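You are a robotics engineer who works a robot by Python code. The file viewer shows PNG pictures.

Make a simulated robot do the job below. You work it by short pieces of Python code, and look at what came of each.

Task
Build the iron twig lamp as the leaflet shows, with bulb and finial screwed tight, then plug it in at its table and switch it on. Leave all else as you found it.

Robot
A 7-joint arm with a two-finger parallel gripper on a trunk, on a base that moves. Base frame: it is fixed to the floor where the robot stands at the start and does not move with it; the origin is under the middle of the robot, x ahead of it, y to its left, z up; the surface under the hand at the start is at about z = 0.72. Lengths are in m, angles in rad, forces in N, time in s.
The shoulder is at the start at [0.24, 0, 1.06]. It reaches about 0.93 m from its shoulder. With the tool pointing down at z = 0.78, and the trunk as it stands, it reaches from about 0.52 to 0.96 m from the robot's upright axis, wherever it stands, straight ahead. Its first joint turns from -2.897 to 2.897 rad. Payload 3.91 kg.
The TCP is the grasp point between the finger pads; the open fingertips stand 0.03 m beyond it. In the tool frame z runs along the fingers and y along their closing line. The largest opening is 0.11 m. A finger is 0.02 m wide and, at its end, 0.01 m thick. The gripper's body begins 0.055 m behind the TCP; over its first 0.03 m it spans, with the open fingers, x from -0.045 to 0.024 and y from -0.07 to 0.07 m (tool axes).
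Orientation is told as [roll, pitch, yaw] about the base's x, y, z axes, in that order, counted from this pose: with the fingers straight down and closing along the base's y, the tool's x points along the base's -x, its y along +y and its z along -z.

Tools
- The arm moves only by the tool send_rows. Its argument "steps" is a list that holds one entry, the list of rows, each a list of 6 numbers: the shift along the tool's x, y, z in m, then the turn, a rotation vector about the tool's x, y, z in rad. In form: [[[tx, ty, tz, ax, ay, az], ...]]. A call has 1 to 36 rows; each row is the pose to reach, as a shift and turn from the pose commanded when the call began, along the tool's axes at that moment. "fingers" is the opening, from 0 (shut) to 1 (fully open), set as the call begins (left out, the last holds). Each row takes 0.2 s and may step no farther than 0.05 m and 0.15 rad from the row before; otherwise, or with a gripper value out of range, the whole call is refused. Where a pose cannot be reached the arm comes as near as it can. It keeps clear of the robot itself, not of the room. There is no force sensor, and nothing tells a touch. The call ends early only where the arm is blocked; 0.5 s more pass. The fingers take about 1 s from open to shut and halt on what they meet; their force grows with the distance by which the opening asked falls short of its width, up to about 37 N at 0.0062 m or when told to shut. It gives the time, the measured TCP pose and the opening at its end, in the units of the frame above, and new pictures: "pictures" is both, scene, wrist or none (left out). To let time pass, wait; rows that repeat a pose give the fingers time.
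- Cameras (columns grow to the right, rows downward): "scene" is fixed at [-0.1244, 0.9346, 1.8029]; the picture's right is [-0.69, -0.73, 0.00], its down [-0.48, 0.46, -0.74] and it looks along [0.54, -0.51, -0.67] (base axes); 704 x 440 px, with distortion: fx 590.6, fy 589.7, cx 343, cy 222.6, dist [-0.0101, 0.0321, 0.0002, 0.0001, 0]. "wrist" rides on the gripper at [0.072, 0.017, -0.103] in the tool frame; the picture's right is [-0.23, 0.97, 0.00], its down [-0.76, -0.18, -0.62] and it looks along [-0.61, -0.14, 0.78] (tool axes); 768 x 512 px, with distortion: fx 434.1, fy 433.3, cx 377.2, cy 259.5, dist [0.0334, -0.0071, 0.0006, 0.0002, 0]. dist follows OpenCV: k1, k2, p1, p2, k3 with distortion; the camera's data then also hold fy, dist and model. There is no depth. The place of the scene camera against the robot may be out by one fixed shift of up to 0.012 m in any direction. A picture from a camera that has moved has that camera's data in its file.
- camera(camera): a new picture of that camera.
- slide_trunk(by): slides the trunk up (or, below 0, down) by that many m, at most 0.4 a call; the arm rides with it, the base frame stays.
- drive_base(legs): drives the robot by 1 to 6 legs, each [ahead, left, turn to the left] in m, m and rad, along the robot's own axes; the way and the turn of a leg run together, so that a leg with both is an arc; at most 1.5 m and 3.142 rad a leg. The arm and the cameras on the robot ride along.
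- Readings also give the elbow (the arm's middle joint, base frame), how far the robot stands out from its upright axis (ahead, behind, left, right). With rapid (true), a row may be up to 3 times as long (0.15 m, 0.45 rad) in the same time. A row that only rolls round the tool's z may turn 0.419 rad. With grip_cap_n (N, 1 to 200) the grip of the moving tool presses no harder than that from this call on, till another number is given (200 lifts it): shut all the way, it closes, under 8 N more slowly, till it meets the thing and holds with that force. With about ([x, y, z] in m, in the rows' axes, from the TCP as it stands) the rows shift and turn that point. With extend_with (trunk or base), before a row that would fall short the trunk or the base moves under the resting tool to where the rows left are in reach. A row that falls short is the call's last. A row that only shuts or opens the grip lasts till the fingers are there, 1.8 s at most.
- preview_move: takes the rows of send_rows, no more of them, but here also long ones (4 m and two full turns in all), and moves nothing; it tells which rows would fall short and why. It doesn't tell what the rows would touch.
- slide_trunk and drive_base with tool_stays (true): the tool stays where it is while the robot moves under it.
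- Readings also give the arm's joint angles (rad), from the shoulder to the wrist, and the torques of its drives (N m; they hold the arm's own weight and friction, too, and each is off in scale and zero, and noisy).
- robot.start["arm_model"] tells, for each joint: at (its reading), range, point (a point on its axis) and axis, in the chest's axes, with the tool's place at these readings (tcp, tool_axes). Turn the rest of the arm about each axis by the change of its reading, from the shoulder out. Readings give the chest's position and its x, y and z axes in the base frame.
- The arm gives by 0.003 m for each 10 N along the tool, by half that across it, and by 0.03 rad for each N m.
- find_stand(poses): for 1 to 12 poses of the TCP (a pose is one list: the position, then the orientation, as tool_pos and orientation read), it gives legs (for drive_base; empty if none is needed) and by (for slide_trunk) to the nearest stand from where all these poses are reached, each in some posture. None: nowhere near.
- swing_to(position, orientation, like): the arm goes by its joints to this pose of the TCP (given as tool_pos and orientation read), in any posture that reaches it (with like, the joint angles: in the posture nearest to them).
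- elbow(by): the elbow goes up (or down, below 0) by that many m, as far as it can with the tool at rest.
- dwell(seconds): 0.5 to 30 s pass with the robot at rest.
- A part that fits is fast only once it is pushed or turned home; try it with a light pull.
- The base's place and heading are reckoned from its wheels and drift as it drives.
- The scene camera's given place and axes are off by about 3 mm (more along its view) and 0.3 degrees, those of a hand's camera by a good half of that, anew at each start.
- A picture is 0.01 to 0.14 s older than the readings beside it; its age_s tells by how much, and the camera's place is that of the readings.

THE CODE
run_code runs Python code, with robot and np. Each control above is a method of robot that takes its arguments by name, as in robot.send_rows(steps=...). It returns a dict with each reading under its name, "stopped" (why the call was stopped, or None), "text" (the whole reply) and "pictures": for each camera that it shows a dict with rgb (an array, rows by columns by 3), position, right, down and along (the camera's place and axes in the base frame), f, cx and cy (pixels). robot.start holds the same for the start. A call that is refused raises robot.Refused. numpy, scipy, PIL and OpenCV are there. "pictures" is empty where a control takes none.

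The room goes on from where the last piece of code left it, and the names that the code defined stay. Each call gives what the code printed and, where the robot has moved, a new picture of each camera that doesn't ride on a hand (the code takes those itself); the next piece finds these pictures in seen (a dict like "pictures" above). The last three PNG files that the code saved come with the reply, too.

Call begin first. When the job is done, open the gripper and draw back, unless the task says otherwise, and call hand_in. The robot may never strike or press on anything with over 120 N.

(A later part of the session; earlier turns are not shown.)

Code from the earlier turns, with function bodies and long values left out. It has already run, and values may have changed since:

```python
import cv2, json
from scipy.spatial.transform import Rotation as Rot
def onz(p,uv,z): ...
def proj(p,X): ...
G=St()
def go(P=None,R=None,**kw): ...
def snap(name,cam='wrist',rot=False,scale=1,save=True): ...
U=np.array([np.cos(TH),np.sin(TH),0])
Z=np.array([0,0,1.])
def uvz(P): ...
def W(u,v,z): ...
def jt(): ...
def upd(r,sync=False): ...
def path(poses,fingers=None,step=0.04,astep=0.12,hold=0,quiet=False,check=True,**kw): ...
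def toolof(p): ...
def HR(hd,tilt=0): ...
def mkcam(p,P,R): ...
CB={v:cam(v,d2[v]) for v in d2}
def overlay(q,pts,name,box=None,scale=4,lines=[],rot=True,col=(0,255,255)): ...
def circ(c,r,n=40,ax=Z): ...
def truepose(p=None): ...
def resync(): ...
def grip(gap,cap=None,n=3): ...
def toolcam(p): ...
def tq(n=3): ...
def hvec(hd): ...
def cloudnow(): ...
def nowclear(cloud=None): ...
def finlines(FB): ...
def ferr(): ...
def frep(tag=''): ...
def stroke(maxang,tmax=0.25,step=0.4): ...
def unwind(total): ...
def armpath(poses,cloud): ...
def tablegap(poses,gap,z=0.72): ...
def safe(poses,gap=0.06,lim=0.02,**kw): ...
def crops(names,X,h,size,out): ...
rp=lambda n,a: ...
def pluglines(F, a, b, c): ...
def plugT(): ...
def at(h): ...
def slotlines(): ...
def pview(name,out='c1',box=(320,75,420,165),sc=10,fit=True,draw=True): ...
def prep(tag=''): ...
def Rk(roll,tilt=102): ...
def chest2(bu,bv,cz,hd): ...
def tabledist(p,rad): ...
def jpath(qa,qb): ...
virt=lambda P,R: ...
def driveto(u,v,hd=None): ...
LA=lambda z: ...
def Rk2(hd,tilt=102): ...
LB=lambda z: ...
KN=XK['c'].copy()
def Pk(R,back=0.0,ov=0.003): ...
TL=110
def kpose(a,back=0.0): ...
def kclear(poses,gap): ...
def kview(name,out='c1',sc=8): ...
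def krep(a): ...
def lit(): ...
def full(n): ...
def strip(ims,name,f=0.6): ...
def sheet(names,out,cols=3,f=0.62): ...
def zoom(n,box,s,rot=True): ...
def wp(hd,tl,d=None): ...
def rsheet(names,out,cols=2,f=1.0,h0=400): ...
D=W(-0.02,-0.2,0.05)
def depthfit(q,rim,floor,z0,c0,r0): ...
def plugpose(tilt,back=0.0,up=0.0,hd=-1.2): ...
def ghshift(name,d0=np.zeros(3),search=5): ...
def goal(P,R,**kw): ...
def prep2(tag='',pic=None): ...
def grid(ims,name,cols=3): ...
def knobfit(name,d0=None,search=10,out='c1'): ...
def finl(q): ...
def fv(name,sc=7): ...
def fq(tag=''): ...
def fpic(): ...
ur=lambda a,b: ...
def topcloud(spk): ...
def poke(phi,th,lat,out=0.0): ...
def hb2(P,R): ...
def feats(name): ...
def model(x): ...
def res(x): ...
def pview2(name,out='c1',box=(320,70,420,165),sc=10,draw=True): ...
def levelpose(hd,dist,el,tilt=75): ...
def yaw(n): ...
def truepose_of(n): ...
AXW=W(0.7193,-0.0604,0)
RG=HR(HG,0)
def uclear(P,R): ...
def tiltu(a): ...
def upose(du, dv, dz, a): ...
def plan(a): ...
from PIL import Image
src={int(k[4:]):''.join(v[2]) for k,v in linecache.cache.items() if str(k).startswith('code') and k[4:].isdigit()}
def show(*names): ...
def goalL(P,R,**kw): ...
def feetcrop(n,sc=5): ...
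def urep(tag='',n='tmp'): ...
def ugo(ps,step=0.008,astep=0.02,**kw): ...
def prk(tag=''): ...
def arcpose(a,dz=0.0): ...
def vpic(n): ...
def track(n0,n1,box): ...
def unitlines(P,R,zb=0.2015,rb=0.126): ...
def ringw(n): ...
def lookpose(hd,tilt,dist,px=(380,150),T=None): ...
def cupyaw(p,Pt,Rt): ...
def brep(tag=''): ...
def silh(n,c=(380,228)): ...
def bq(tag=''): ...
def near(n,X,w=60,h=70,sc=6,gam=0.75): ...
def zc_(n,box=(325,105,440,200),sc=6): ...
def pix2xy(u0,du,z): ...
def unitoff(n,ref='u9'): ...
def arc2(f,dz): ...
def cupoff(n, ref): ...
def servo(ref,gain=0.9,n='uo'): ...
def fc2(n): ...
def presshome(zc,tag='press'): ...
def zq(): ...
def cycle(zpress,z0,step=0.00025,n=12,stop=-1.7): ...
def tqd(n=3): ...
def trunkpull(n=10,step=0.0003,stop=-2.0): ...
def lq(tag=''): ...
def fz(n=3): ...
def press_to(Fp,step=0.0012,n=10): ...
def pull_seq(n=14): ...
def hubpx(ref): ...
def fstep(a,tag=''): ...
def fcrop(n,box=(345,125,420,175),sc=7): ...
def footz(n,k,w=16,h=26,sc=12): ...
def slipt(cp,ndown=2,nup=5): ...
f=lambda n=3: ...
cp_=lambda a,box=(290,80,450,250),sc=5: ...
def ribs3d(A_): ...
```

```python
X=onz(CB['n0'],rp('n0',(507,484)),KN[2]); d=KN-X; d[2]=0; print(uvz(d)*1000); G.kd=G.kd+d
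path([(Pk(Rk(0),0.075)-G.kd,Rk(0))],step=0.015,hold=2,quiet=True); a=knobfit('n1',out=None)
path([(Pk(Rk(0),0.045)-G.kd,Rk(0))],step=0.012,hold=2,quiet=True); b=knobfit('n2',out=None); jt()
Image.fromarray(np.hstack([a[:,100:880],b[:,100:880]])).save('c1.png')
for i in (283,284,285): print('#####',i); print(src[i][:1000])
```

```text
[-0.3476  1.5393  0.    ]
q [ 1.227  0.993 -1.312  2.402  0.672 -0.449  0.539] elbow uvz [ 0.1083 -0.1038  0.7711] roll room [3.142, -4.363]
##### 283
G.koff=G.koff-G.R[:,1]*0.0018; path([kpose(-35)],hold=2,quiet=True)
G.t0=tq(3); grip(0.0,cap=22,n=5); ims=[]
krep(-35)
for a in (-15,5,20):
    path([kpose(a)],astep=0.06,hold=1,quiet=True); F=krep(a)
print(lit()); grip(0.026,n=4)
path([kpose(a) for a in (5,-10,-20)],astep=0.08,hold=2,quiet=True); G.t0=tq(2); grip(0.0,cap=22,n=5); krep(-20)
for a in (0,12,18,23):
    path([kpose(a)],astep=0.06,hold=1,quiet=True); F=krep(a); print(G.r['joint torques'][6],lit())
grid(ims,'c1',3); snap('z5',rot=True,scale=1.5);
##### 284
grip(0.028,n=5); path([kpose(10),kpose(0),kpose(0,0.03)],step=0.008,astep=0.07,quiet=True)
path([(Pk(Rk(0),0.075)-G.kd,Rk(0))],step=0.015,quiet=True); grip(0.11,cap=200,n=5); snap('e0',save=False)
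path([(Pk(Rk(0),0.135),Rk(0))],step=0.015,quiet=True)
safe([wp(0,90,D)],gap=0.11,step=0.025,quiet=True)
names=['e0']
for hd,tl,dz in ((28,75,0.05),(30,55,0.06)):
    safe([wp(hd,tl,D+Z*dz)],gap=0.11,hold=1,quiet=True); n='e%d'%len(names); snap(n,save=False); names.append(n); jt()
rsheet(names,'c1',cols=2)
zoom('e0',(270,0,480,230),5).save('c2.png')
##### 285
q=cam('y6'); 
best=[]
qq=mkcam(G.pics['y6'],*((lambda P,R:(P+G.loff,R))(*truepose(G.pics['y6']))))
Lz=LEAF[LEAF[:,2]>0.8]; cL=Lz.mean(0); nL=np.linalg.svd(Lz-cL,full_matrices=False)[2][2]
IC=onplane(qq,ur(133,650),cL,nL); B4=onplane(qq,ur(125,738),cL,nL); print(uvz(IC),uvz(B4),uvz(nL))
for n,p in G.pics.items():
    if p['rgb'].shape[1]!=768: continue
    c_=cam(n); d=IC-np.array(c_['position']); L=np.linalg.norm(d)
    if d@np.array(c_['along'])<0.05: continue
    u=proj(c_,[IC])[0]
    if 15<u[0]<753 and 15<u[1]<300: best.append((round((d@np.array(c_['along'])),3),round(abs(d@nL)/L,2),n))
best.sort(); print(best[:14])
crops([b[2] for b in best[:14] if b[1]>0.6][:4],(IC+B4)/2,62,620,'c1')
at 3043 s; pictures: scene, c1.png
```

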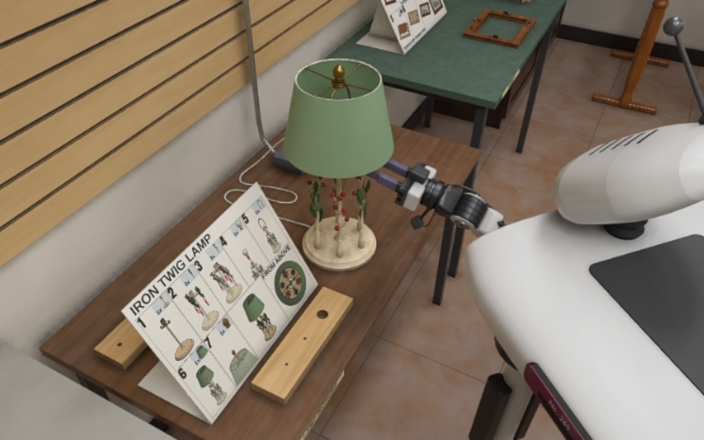

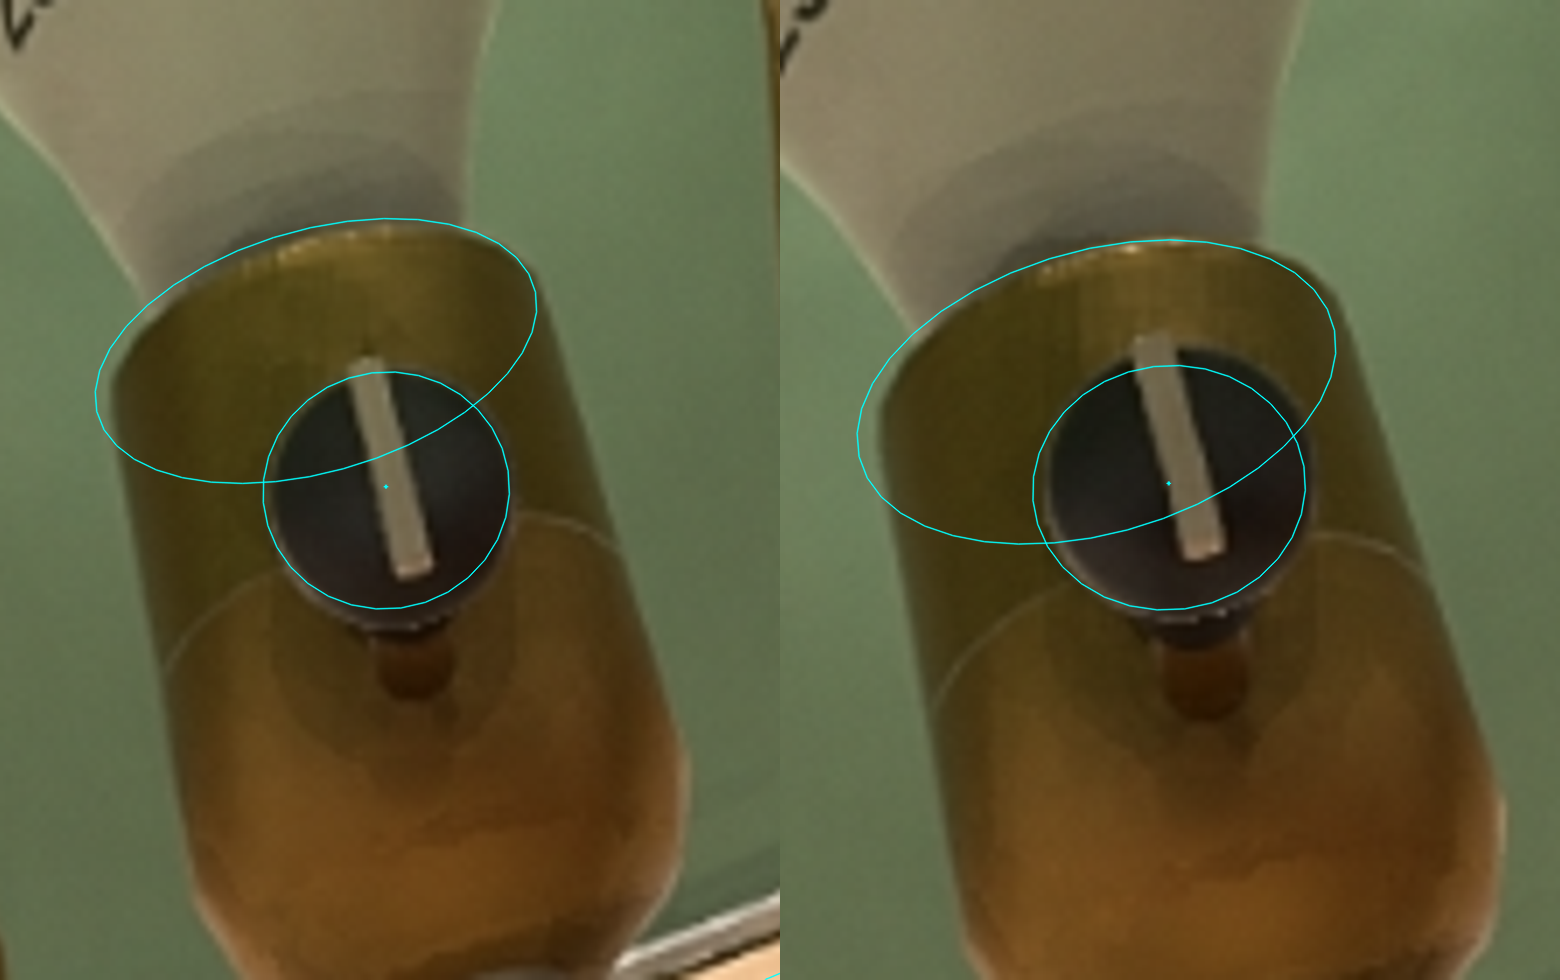

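```python
G.koff=-G.kd+W(0.0015,0,-0.0012)-Rk(-35,TL)[:,1]*0.0015
grip(0.028)
path([kpose(0,0.025),kpose(-35,0.02),kpose(-35,0.012)],step=0.008,astep=0.08,hold=2,quiet=True)
path([kpose(-35)],step=0.004,hold=2); p=snap('n3',save=False); Pt,Rt=truepose(p); print((uvz(Pt+G.kd+Rt@np.array([0,0.0007,0.027])-KN)*1000).round(1))
Image.fromarray(np.hstack([overlay(toolcam(G.pics[n]),[[0,0.0007,0.027]],None,box=(310,110,450,230),scale=5,lines=[circ(np.array([0,0.0007,0.027]),0.008,33,G.R.T@U)]) for n in ('n3','w6')])).save('c1.png')
```

```text
gap asked 0.028 got 0.0276 None
t=3047.8 pos [0.6433 0.1549 1.0007] ori [-2.02  -0.882  2.457] gap 0.0276 err mm [-2.3 -1.1 -1.1] aerr [-0.     0.005 -0.004] stop None
[ 1.2 -2.5 -1.7]
at 3048 s; pictures: scene, c1.png
```

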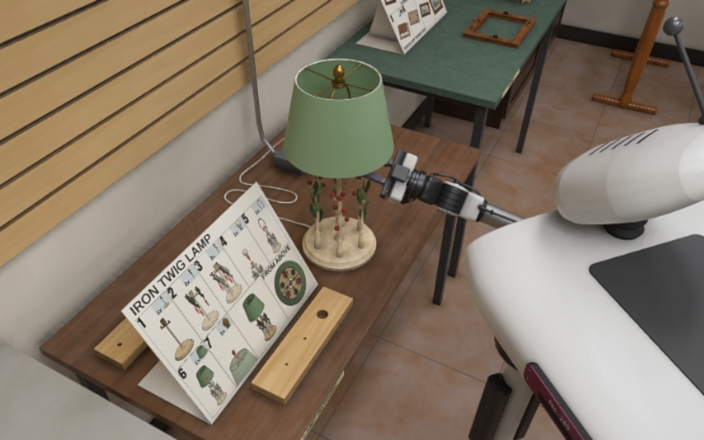

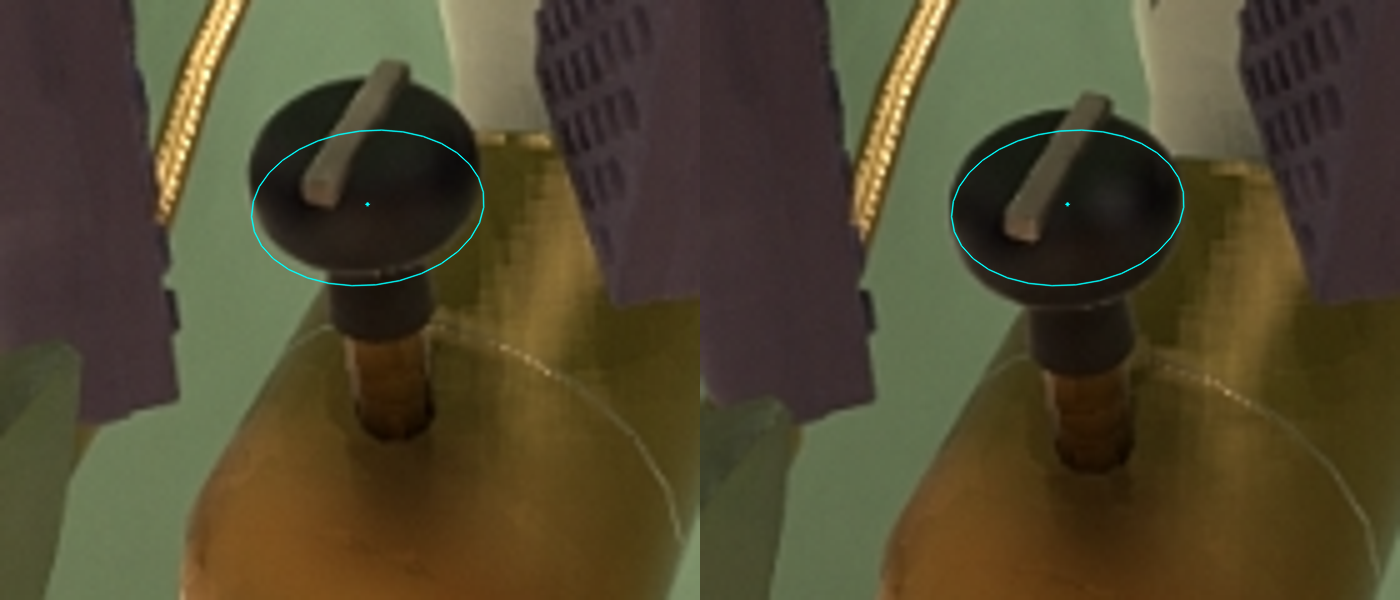

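```python
G.koff=G.koff-G.R[:,0]*0.001; path([kpose(-35)],hold=2,quiet=True); print(lit())
G.t0=tq(3); grip(0.0,cap=22,n=5); ims=[]
krep(-35)
for a in (-15,5,20):
    path([kpose(a)],astep=0.06,hold=1,quiet=True); F=krep(a); print(lit())
grip(0.026,n=4)
path([kpose(a) for a in (5,-10,-20)],astep=0.08,hold=2,quiet=True); G.t0=tq(2); grip(0.0,cap=22,n=5); krep(-20)
for a in (0,12,18,23):
    path([kpose(a)],astep=0.06,hold=1,quiet=True); F=krep(a); print(G.r['joint torques'][6],lit())
grid(ims,'c1',3); snap('n4',rot=True,scale=1.5);
```

```text
(array([111.9, 130.5,  98.2]), array([81.4, 95.2, 66.5]))
gap asked 0.0 got 0.0151 None
-35 F [ 0.95 -1.13  3.58 -0.01  0.1   0.01] mid [ 7.8  3.7 -0.5] gap 0.0151 [ 0.452 -0.028  0.264]
-15 F [ 5.37 -5.45  8.85 -0.63  1.29  1.37] mid [ 7.5  4.3 -0.4] gap 0.0151 [ 0.511 -0.199  0.361]
(array([112.2, 130.8,  98.4]), array([81.8, 95.6, 66.5]))
5 F [10.33 -6.19 16.01 -0.6   2.37  1.72] mid [ 7.7  3.7 -0.7] gap 0.0151 [ 0.508 -0.407  0.508]
(array([112.1, 130.7,  98.4]), array([81.8, 95.6, 66.4]))
20 F [ 14.15 -10.64  24.35  -0.41   3.56   2.34] mid [ 7.8  4.8 -0.8] gap 0.0151 [ 0.452 -0.567  0.674]
(array([112.2, 130.8,  98.4]), array([81.8, 95.6, 66.6]))
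gap asked 0.026 got 0.0265 None
gap asked 0.0 got 0.0151 None
-20 F [-0.66  1.03 -0.58  0.18 -0.18 -0.4 ] mid [ 7.5  3.6 -1. ] gap 0.0151 [ 0.541 -0.159  0.298]
0 F [ 2.38 -0.44  5.46 -0.21  1.1   0.55] mid [ 7.   4.  -1.5] gap 0.0151 [ 0.543 -0.356  0.424]
0.01 (array([112.2, 130.9,  98.5]), array([82.1, 95.8, 66.7]))
12 F [ 5.23 -4.57 10.31 -0.34  1.88  1.25] mid [ 6.8  4.2 -1.2] gap 0.0151 [ 0.496 -0.49   0.574]
0.04 (array([112.3, 130.9,  98.4]), array([82. , 95.6, 66.8]))
18 F [ 5.99 -5.69 11.82 -0.41  2.13  1.55] mid [ 7.4  5.3 -0.8] gap 0.0151 [ 0.463 -0.553  0.642]
0.14 (array([112.3, 131. ,  98.5]), array([81.9, 95.8, 66.6]))
23 F [ 5.22 -2.9  11.98 -0.19  2.21  1.23] mid [ 6.9  4.9 -0.8] gap 0.0152 [ 0.44  -0.602  0.709]
0.1 (array([112.3, 131. ,  98.5]), array([81.7, 95.5, 66.7]))
at 3072 s; pictures: scene, c1.png, n4.png
```

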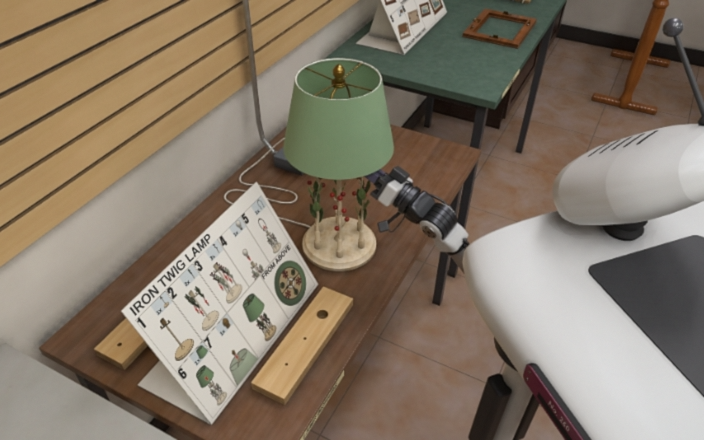

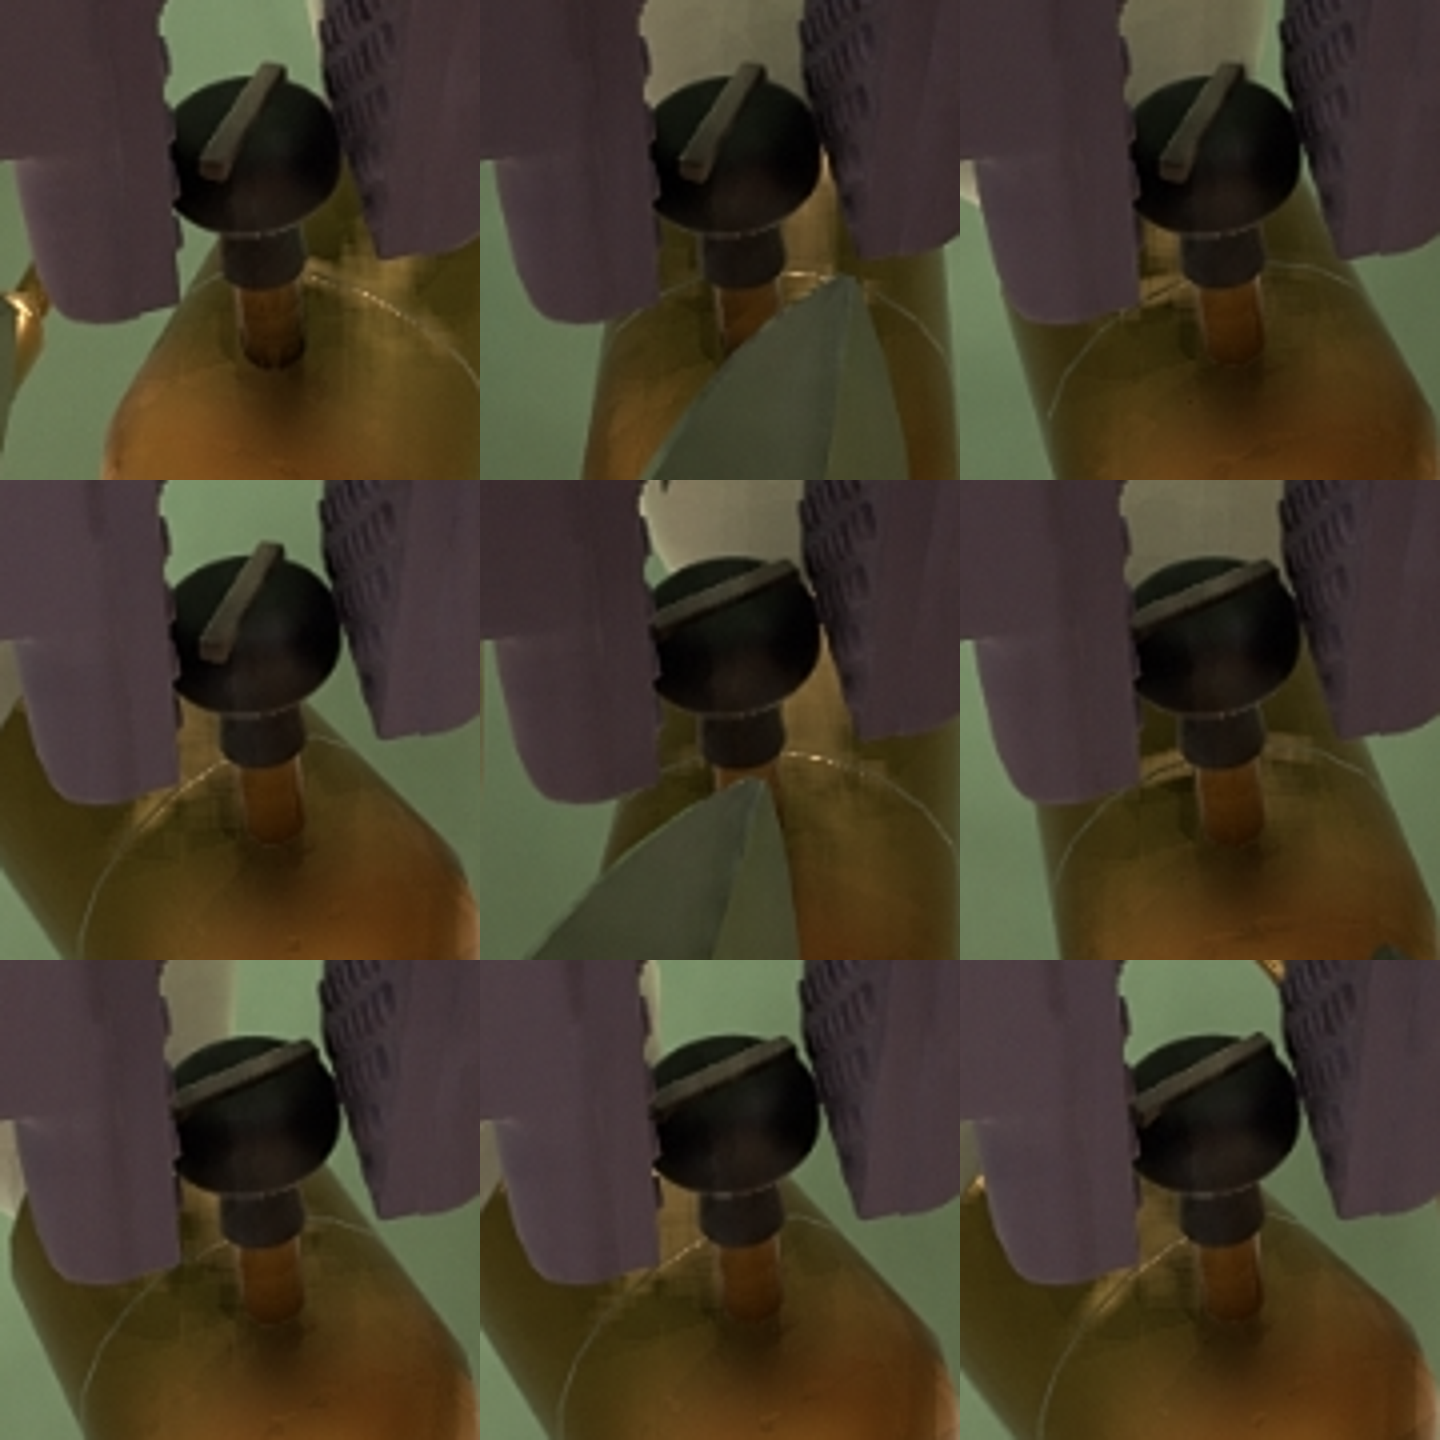

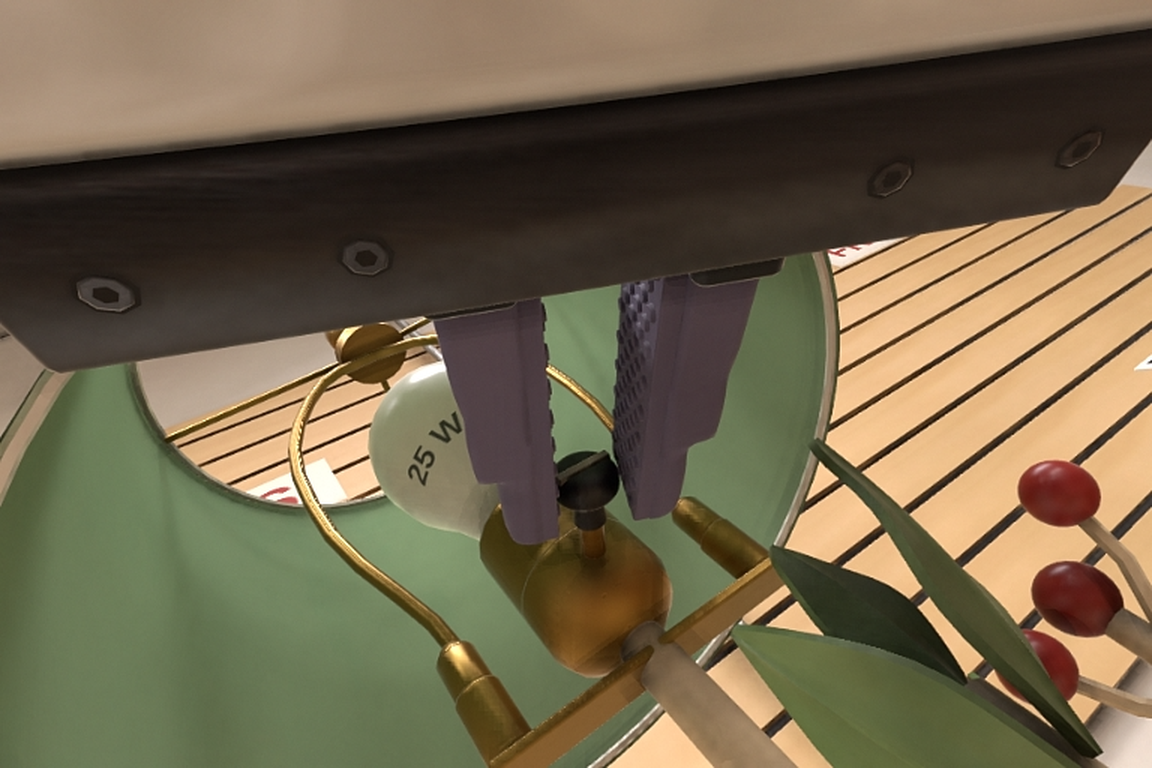

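```python
grip(0.028,n=5); path([kpose(10),kpose(0),kpose(0,0.03)],step=0.008,astep=0.07,quiet=True)
path([(Pk(Rk(0),0.075)-G.kd,Rk(0))],step=0.015,quiet=True); grip(0.11,cap=200,n=5); upd(robot.dwell(seconds=10)); snap('n5',rot=True,scale=2); print(lit())
sheet(['pan_30_90','pan_0_90','pan_-35_90','pan_30_50','pan_0_50','pan_-35_50'],'c2',cols=3,f=0.68)
Image.open('c2.png').rotate(180).save('c2.png')
```

```text
gap asked 0.028 got 0.0279 None
gap asked 0.11 got 0.1098 None
(array([112.2, 130.9,  98.5]), array([82.2, 95.9, 66.8]))
at 3090 s; pictures: scene, n5.png, c2.png
```

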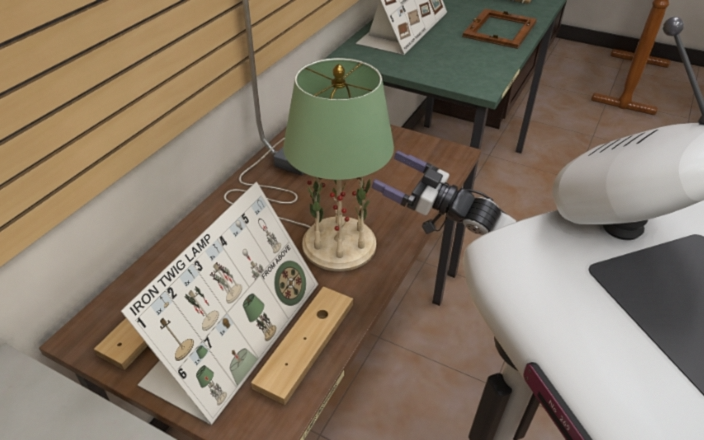

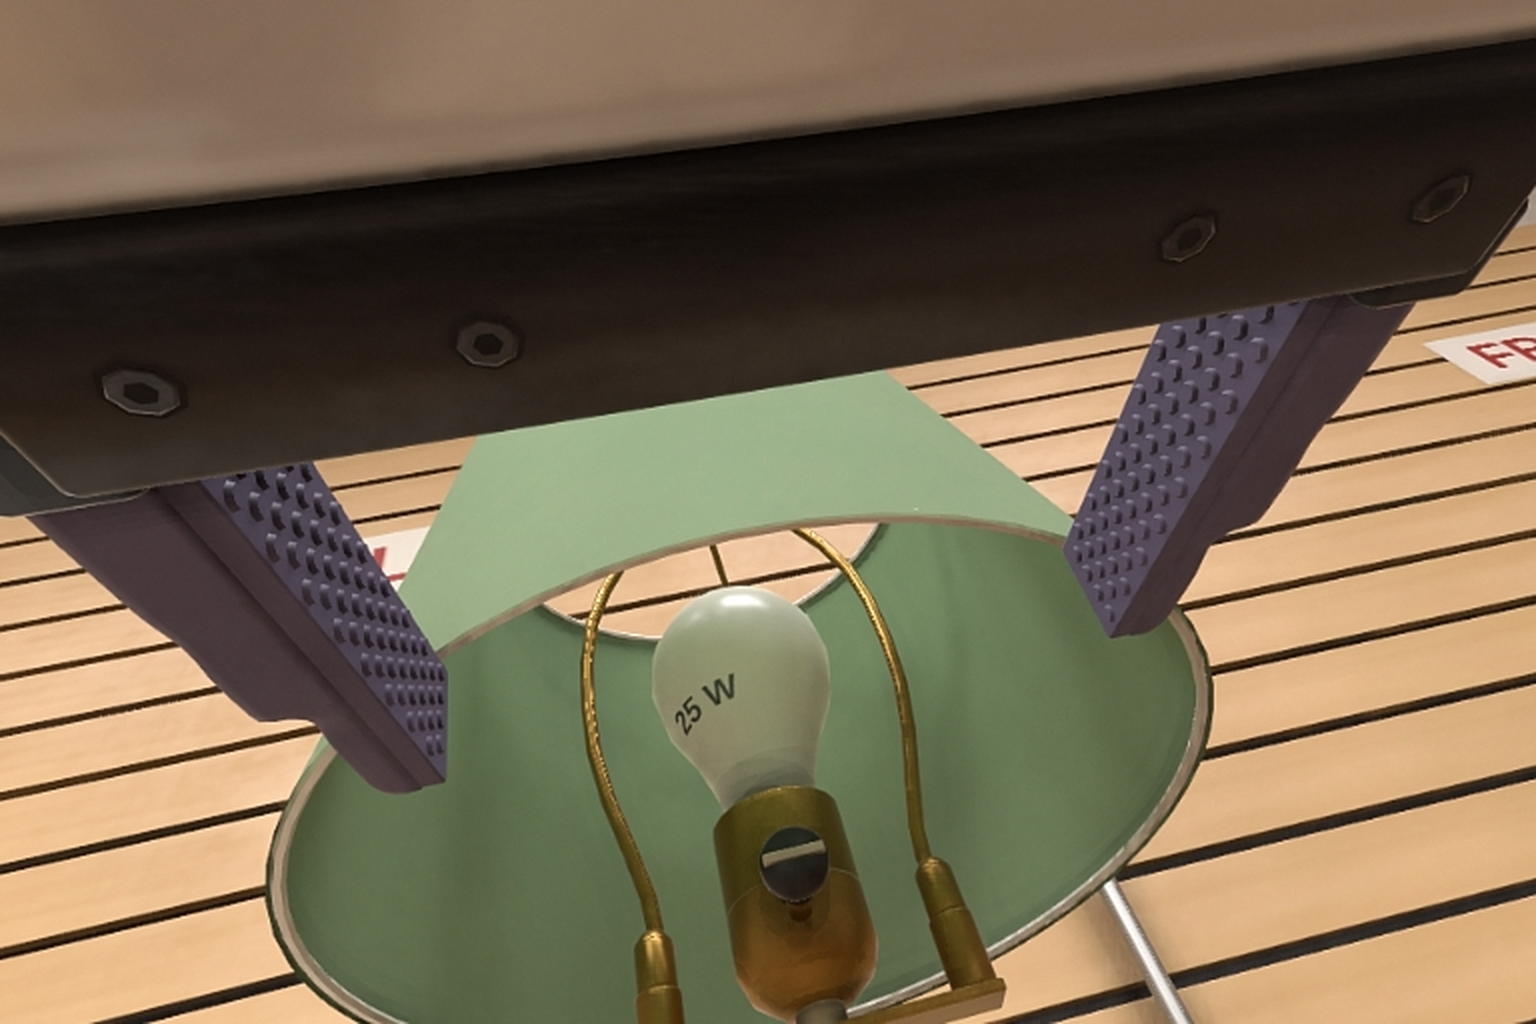

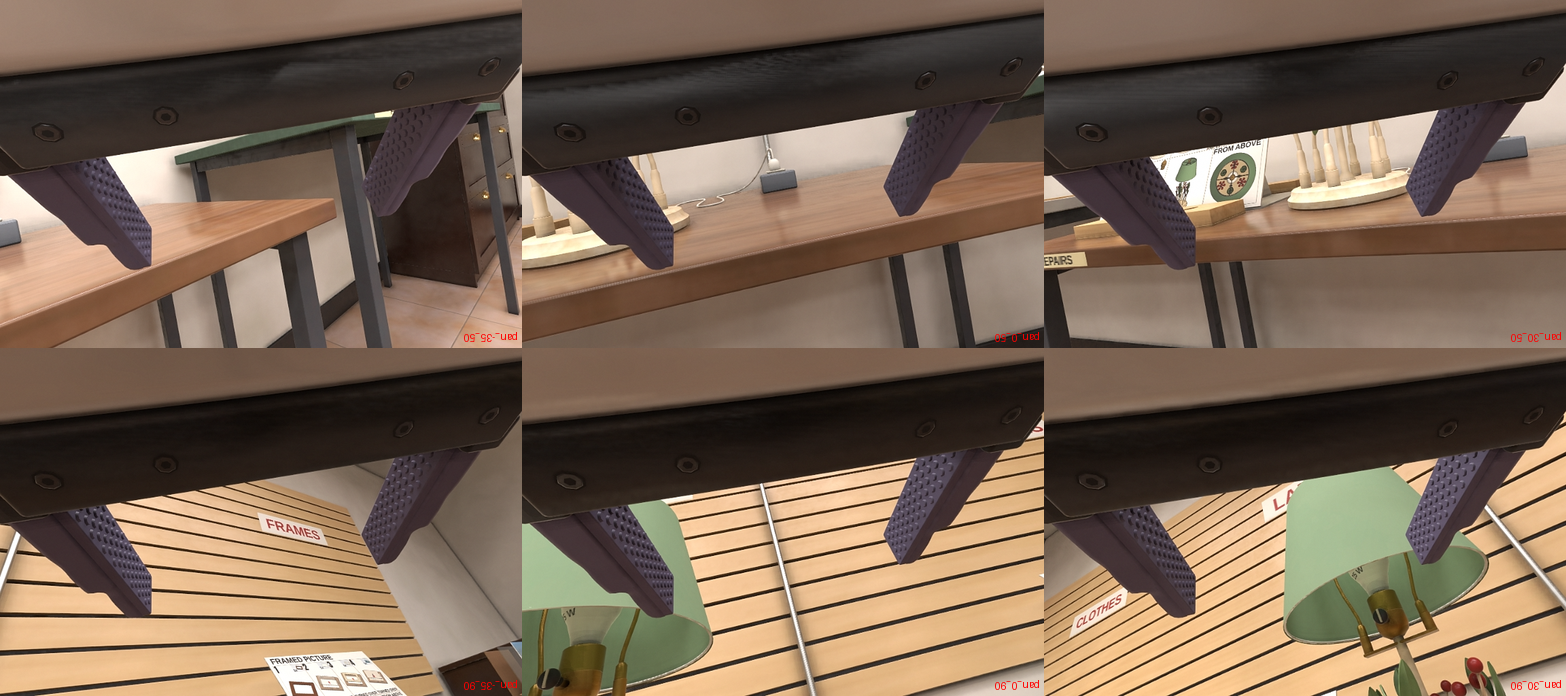

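```python
def spokeyaw(n,a0=8.0):
    p=G.pics[n]; Pc,Rc=toolof(p); Pm,Rm=p['tool']; q=mkcam(p,Pc+G.loff,Rc)
    g=p['rgb'].astype(np.float32); ch=cv2.GaussianBlur(g[...,0]-g[...,1]*0.8-g[...,2]*0.2,(0,0),0.8); res=[]
    pts={}
    for k in range(4):
        e=hvec(a0+90*k); nrm=np.cross(Z,e); L=[]
        for r_ in np.linspace(0.06,0.085,12):
            c0=np.r_[AXW[:2],0]+e*r_+Z*(1.1935+0.008*(r_-0.015)/0.075); offs=np.linspace(-0.008,0.008,81)
            uv=proj(q,c0+np.outer(offs,nrm))
            if uv[:,0].min()<2 or uv[:,0].max()>765 or uv[:,1].min()<2 or uv[:,1].max()>270: continue
            v=cv2.remap(ch,uv[:,0].astype(np.float32)[None],uv[:,1].astype(np.float32)[None],cv2.INTER_LINEAR)[0]
            w=np.clip(v-(np.median(v)+0.4*(v.max()-np.median(v))),0,None)
            if v.max()-np.median(v)>15: L.append(((w@offs)/w.sum(),r_))
        if len(L)>=6: L=np.array(L); pts[k]=(np.median(L[:,0]),L[:,1].mean())
    if 1 in pts and 3 in pts:
        y=(pts[1][0]+pts[3][0])/(pts[1][1]+pts[3][1]); hy=Rot.from_matrix(Rc@RG.T).as_rotvec()[2]; hm=Rot.from_matrix(Rm@RG.T).as_rotvec()[2]
        return y,hy,hm
    return np.nan,np.nan,np.nan
for n,t in [('u3','free'),('useat','grip'),('fa0','free')]+[('fb%d'%i,t) for i,t in zip(range(15),(0,.265,.36,.405,.345,.305,.245,.21,.28,-.36,-.25,-.23,-.33,-.275,-.24))]+[('fc0','free'),('fb55',0),('fb56',-.085),('fb57',-.085),('fb70',.095),('fb74',.195),('fb76',.185),('fb78',.325),('fb79',.3),('fc1','free')]:
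    print(n,t,np.round(spokeyaw(n),4))
```

```text
u3 free [nan nan nan]
useat grip [nan nan nan]
fa0 free [nan nan nan]
fb0 0 [nan nan nan]
fb1 0.265 [nan nan nan]
fb2 0.36 [nan nan nan]
fb3 0.405 [nan nan nan]
fb4 0.345 [nan nan nan]
fb5 0.305 [nan nan nan]
fb6 0.245 [nan nan nan]
fb7 0.21 [nan nan nan]
fb8 0.28 [nan nan nan]
fb9 -0.36 [nan nan nan]
fb10 -0.25 [nan nan nan]
fb11 -0.23 [nan nan nan]
fb12 -0.33 [nan nan nan]
fb13 -0.275 [nan nan nan]
fb14 -0.24 [nan nan nan]
fc0 free [nan nan nan]
fb55 0 [nan nan nan]
fb56 -0.085 [nan nan nan]
fb57 -0.085 [nan nan nan]
fb70 0.095 [nan nan nan]
fb74 0.195 [nan nan nan]
fb76 0.185 [nan nan nan]
fb78 0.325 [nan nan nan]
fb79 0.3 [nan nan nan]
fc1 free [nan nan nan]
at 3090 s; pictures: none, as the robot has not moved
```

```python
p=G.pics['fb0']; Pc,Rc=toolof(p); q=mkcam(p,Pc+G.loff,Rc)
overlay(q,[],'c1',box=(60,0,700,340),scale=2,lines=[[np.r_[AXW[:2],0]+hvec(8+90*k)*r_+Z*(1.1935+0.008*(r_-0.015)/0.075) for r_ in (0.02,0.09)] for k in range(4)]+[[np.r_[AXW[:2],0]+hvec(-9+90*k)*r_+Z*(1.1935+0.008*(r_-0.015)/0.075) for r_ in (0.05,0.07)] for k in range(4)]);
```

```text
at 3090 s; pictures: c1.png
```

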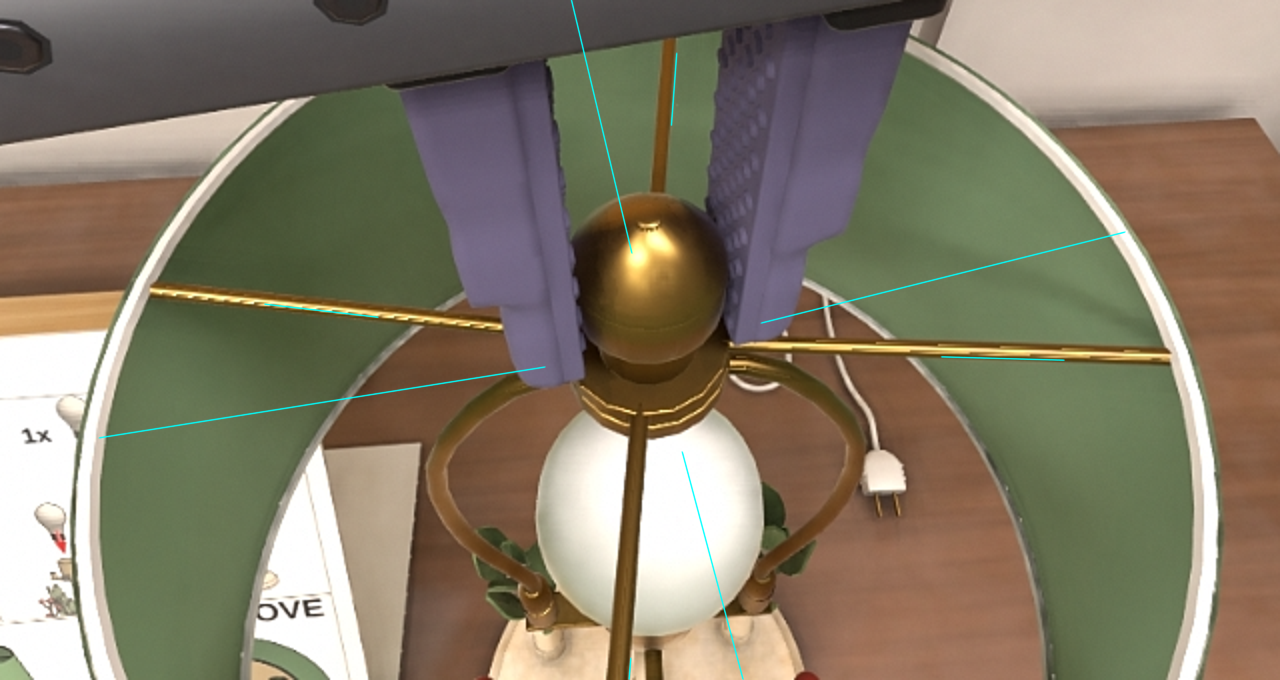

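```python
for n,t in [('u3','free'),('useat','grip'),('ul4','lifted'),('uo2','lifted'),('fa0','free'),('fb_open','free')]+[('fb%d'%i,t) for i,t in zip(range(15),(0,.265,.36,.405,.345,.305,.245,.21,.28,-.36,-.25,-.23,-.33,-.275,-.24))]+[('fc0','free'),('fb55',0),('fb56',-.085),('fb57',-.085),('fb70',.095),('fb74',.195),('fb76',.185),('fb78',.325),('fb79',.3),('fc1','free')]:
    y,hy,hm=spokeyaw(n,-8.0); print(n,t,'spoke %.4f'%y,'by readings %.4f'%(y+hm-hy))
```

```text
u3 free spoke -0.0125 by readings -0.0129
useat grip spoke -0.0118 by readings -0.0112
ul4 lifted spoke nan by readings nan
uo2 lifted spoke -0.0064 by readings -0.0061
fa0 free spoke -0.0163 by readings -0.0174
fb_open free spoke -0.0161 by readings -0.0175
fb0 0 spoke -0.0132 by readings -0.0146
fb1 0.265 spoke -0.0162 by readings -0.0167
fb2 0.36 spoke -0.0168 by readings -0.0175
fb3 0.405 spoke -0.0200 by readings -0.0180
fb4 0.345 spoke -0.0178 by readings -0.0190
fb5 0.305 spoke -0.0189 by readings -0.0200
fb6 0.245 spoke -0.0163 by readings -0.0190
fb7 0.21 spoke -0.0159 by readings -0.0141
fb8 0.28 spoke -0.0163 by readings -0.0160
fb9 -0.36 spoke 0.0124 by readings 0.0117
fb10 -0.25 spoke 0.0108 by readings 0.0092
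fb11 -0.23 spoke 0.0118 by readings 0.0128
fb12 -0.33 spoke 0.0149 by readings 0.0143
fb13 -0.275 spoke 0.0129 by readings 0.0153
fb14 -0.24 spoke 0.0143 by readings 0.0158
fc0 free spoke 0.0177 by readings 0.0166
fb55 0 spoke 0.0221 by readings 0.0220
fb56 -0.085 spoke 0.0190 by readings 0.0197
fb57 -0.085 spoke 0.0217 by readings 0.0207
fb70 0.095 spoke 0.0215 by readings 0.0220
fb74 0.195 spoke 0.0172 by readings 0.0142
fb76 0.185 spoke 0.0198 by readings 0.0198
fb78 0.325 spoke 0.0158 by readings 0.0147
fb79 0.3 spoke 0.0153 by readings 0.0146
fc1 free spoke 0.0123 by readings 0.0153
at 3090 s; pictures: none, as the robot has not moved
```

```python
s=snap('s44','scene',save=False)
names=['bs0','s20','s22','s40','s43','s44']
def sc_(n):
    I=np.array(Image.fromarray(G.pics[n]['rgb']).crop((295,155,385,275)).resize((540,720),Image.BICUBIC)).copy(); cv2.putText(I,n,(4,16),0,0.6,(255,0,0),2); return I
grid([sc_(n) for n in ('bs0','s40','s44')],'c1',3)
for nm,box in (('back/left berry',(308,176,322,190)),('left leaf',(308,192,324,215)),('front-left berry',(328,188,348,205)),('front leaf',(355,180,372,212)),('low berry',(333,215,352,232))):
    print(nm,[track('bs0',n,box) for n in names[1:]])
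```

```text
back/left berry [(array([-3.75,  6.62]), 0.55), (array([-4.  ,  7.75]), 0.42), (array([-4.,  8.]), 0.4), (array([-3.75,  8.  ]), 0.47), (array([-3.5,  8. ]), 0.61)]
left leaf [(array([0.12, 0.  ]), 0.92), (array([0.  , 0.25]), 0.94), (array([0.12, 0.  ]), 0.92), (array([0.12, 0.  ]), 0.81), (array([ 0.25, -0.12]), 0.85)]
front-left berry [(array([-5.75, -5.88]), 0.32), (array([-6.  , -5.62]), 0.33), (array([-7.5 , -0.38]), 0.32), (array([-8. , -0.5]), 0.26), (array([-2.62, -8.  ]), 0.27)]
front leaf [(array([ 0.25, -0.12]), 0.47), (array([0.12, 0.12]), 0.44), (array([ 5.5, -3.5]), 0.42), (array([ 7.12, -8.  ]), 0.5), (array([0.25, 0.12]), 0.51)]
low berry [(array([-1.38,  7.5 ]), 0.57), (array([-2.12,  8.  ]), 0.55), (array([-1.5,  8. ]), 0.55), (array([-7.88,  1.5 ]), 0.53), (array([-1.62,  7.62]), 0.59)]
at 3090 s; pictures: c1.png
```

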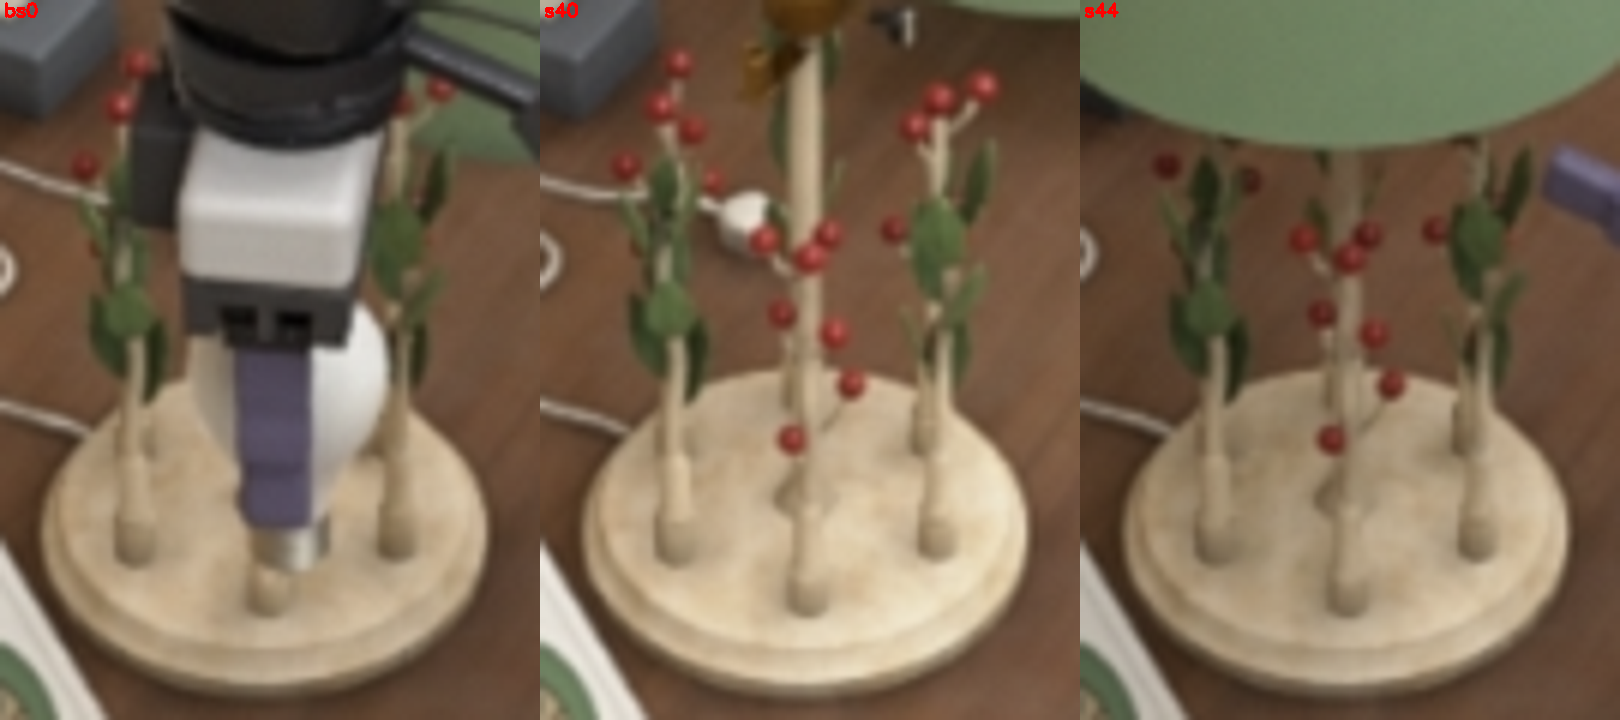

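```python
B_={'back berry':(305,177,314,188),'left leaf':(308,195,324,215),'front-left berry':(328,191,347,203),'front-left low':(332,214,350,232),'front leaf':(355,180,371,212),'right berry':(350,189,358,198)}
for nm,box in B_.items():
    print(nm,[(n,)+tuple(track('s40',n,box)[0].tolist())+(track('s40',n,box)[1],) for n in ('s20','s22','s25','s30','s31','s44')])
```

```text
back berry [('s20', 5.75, -6.88, 0.32), ('s22', 0.0, -0.75, 0.87), ('s25', 0.0, -0.75, 0.78), ('s30', -0.12, -0.25, 0.55), ('s31', -0.12, 0.0, 0.5), ('s44', -0.12, -0.5, 0.54)]
left leaf [('s20', 0.0, -0.25, 0.92), ('s22', 0.0, 0.12, 0.98), ('s25', -0.12, 0.38, 0.8), ('s30', -0.12, 0.12, 0.94), ('s31', 0.0, 0.25, 0.89), ('s44', 0.12, 0.0, 0.91)]
front-left berry [('s20', 0.0, 0.12, 0.96), ('s22', 0.0, 0.12, 0.99), ('s25', -0.38, 0.12, 0.73), ('s30', -0.12, -0.25, 0.53), ('s31', -0.25, -0.25, 0.5), ('s44', -0.12, -0.38, 0.5)]
front-left low [('s20', 0.0, 0.0, 0.99), ('s22', 0.0, 0.12, 0.99), ('s25', -0.12, 0.12, 0.99), ('s30', -0.12, 0.0, 0.99), ('s31', 0.0, 0.0, 0.99), ('s44', 0.0, 0.0, 0.99)]
front leaf [('s20', 0.0, 0.12, 0.93), ('s22', 0.0, 0.12, 0.97), ('s25', 0.0, 0.12, 0.9), ('s30', -0.12, 0.12, 0.87), ('s31', -0.12, 0.25, 0.83), ('s44', 0.0, 0.25, 0.77)]
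right berry [('s20', 0.25, 0.25, 0.91), ('s22', -0.12, 0.0, 0.94), ('s25', -0.12, 0.0, 0.88), ('s30', 0.0, 0.12, 0.83), ('s31', 0.12, 0.12, 0.79), ('s44', -0.12, 0.12, 0.7)]
at 3090 s; pictures: none, as the robot has not moved
```

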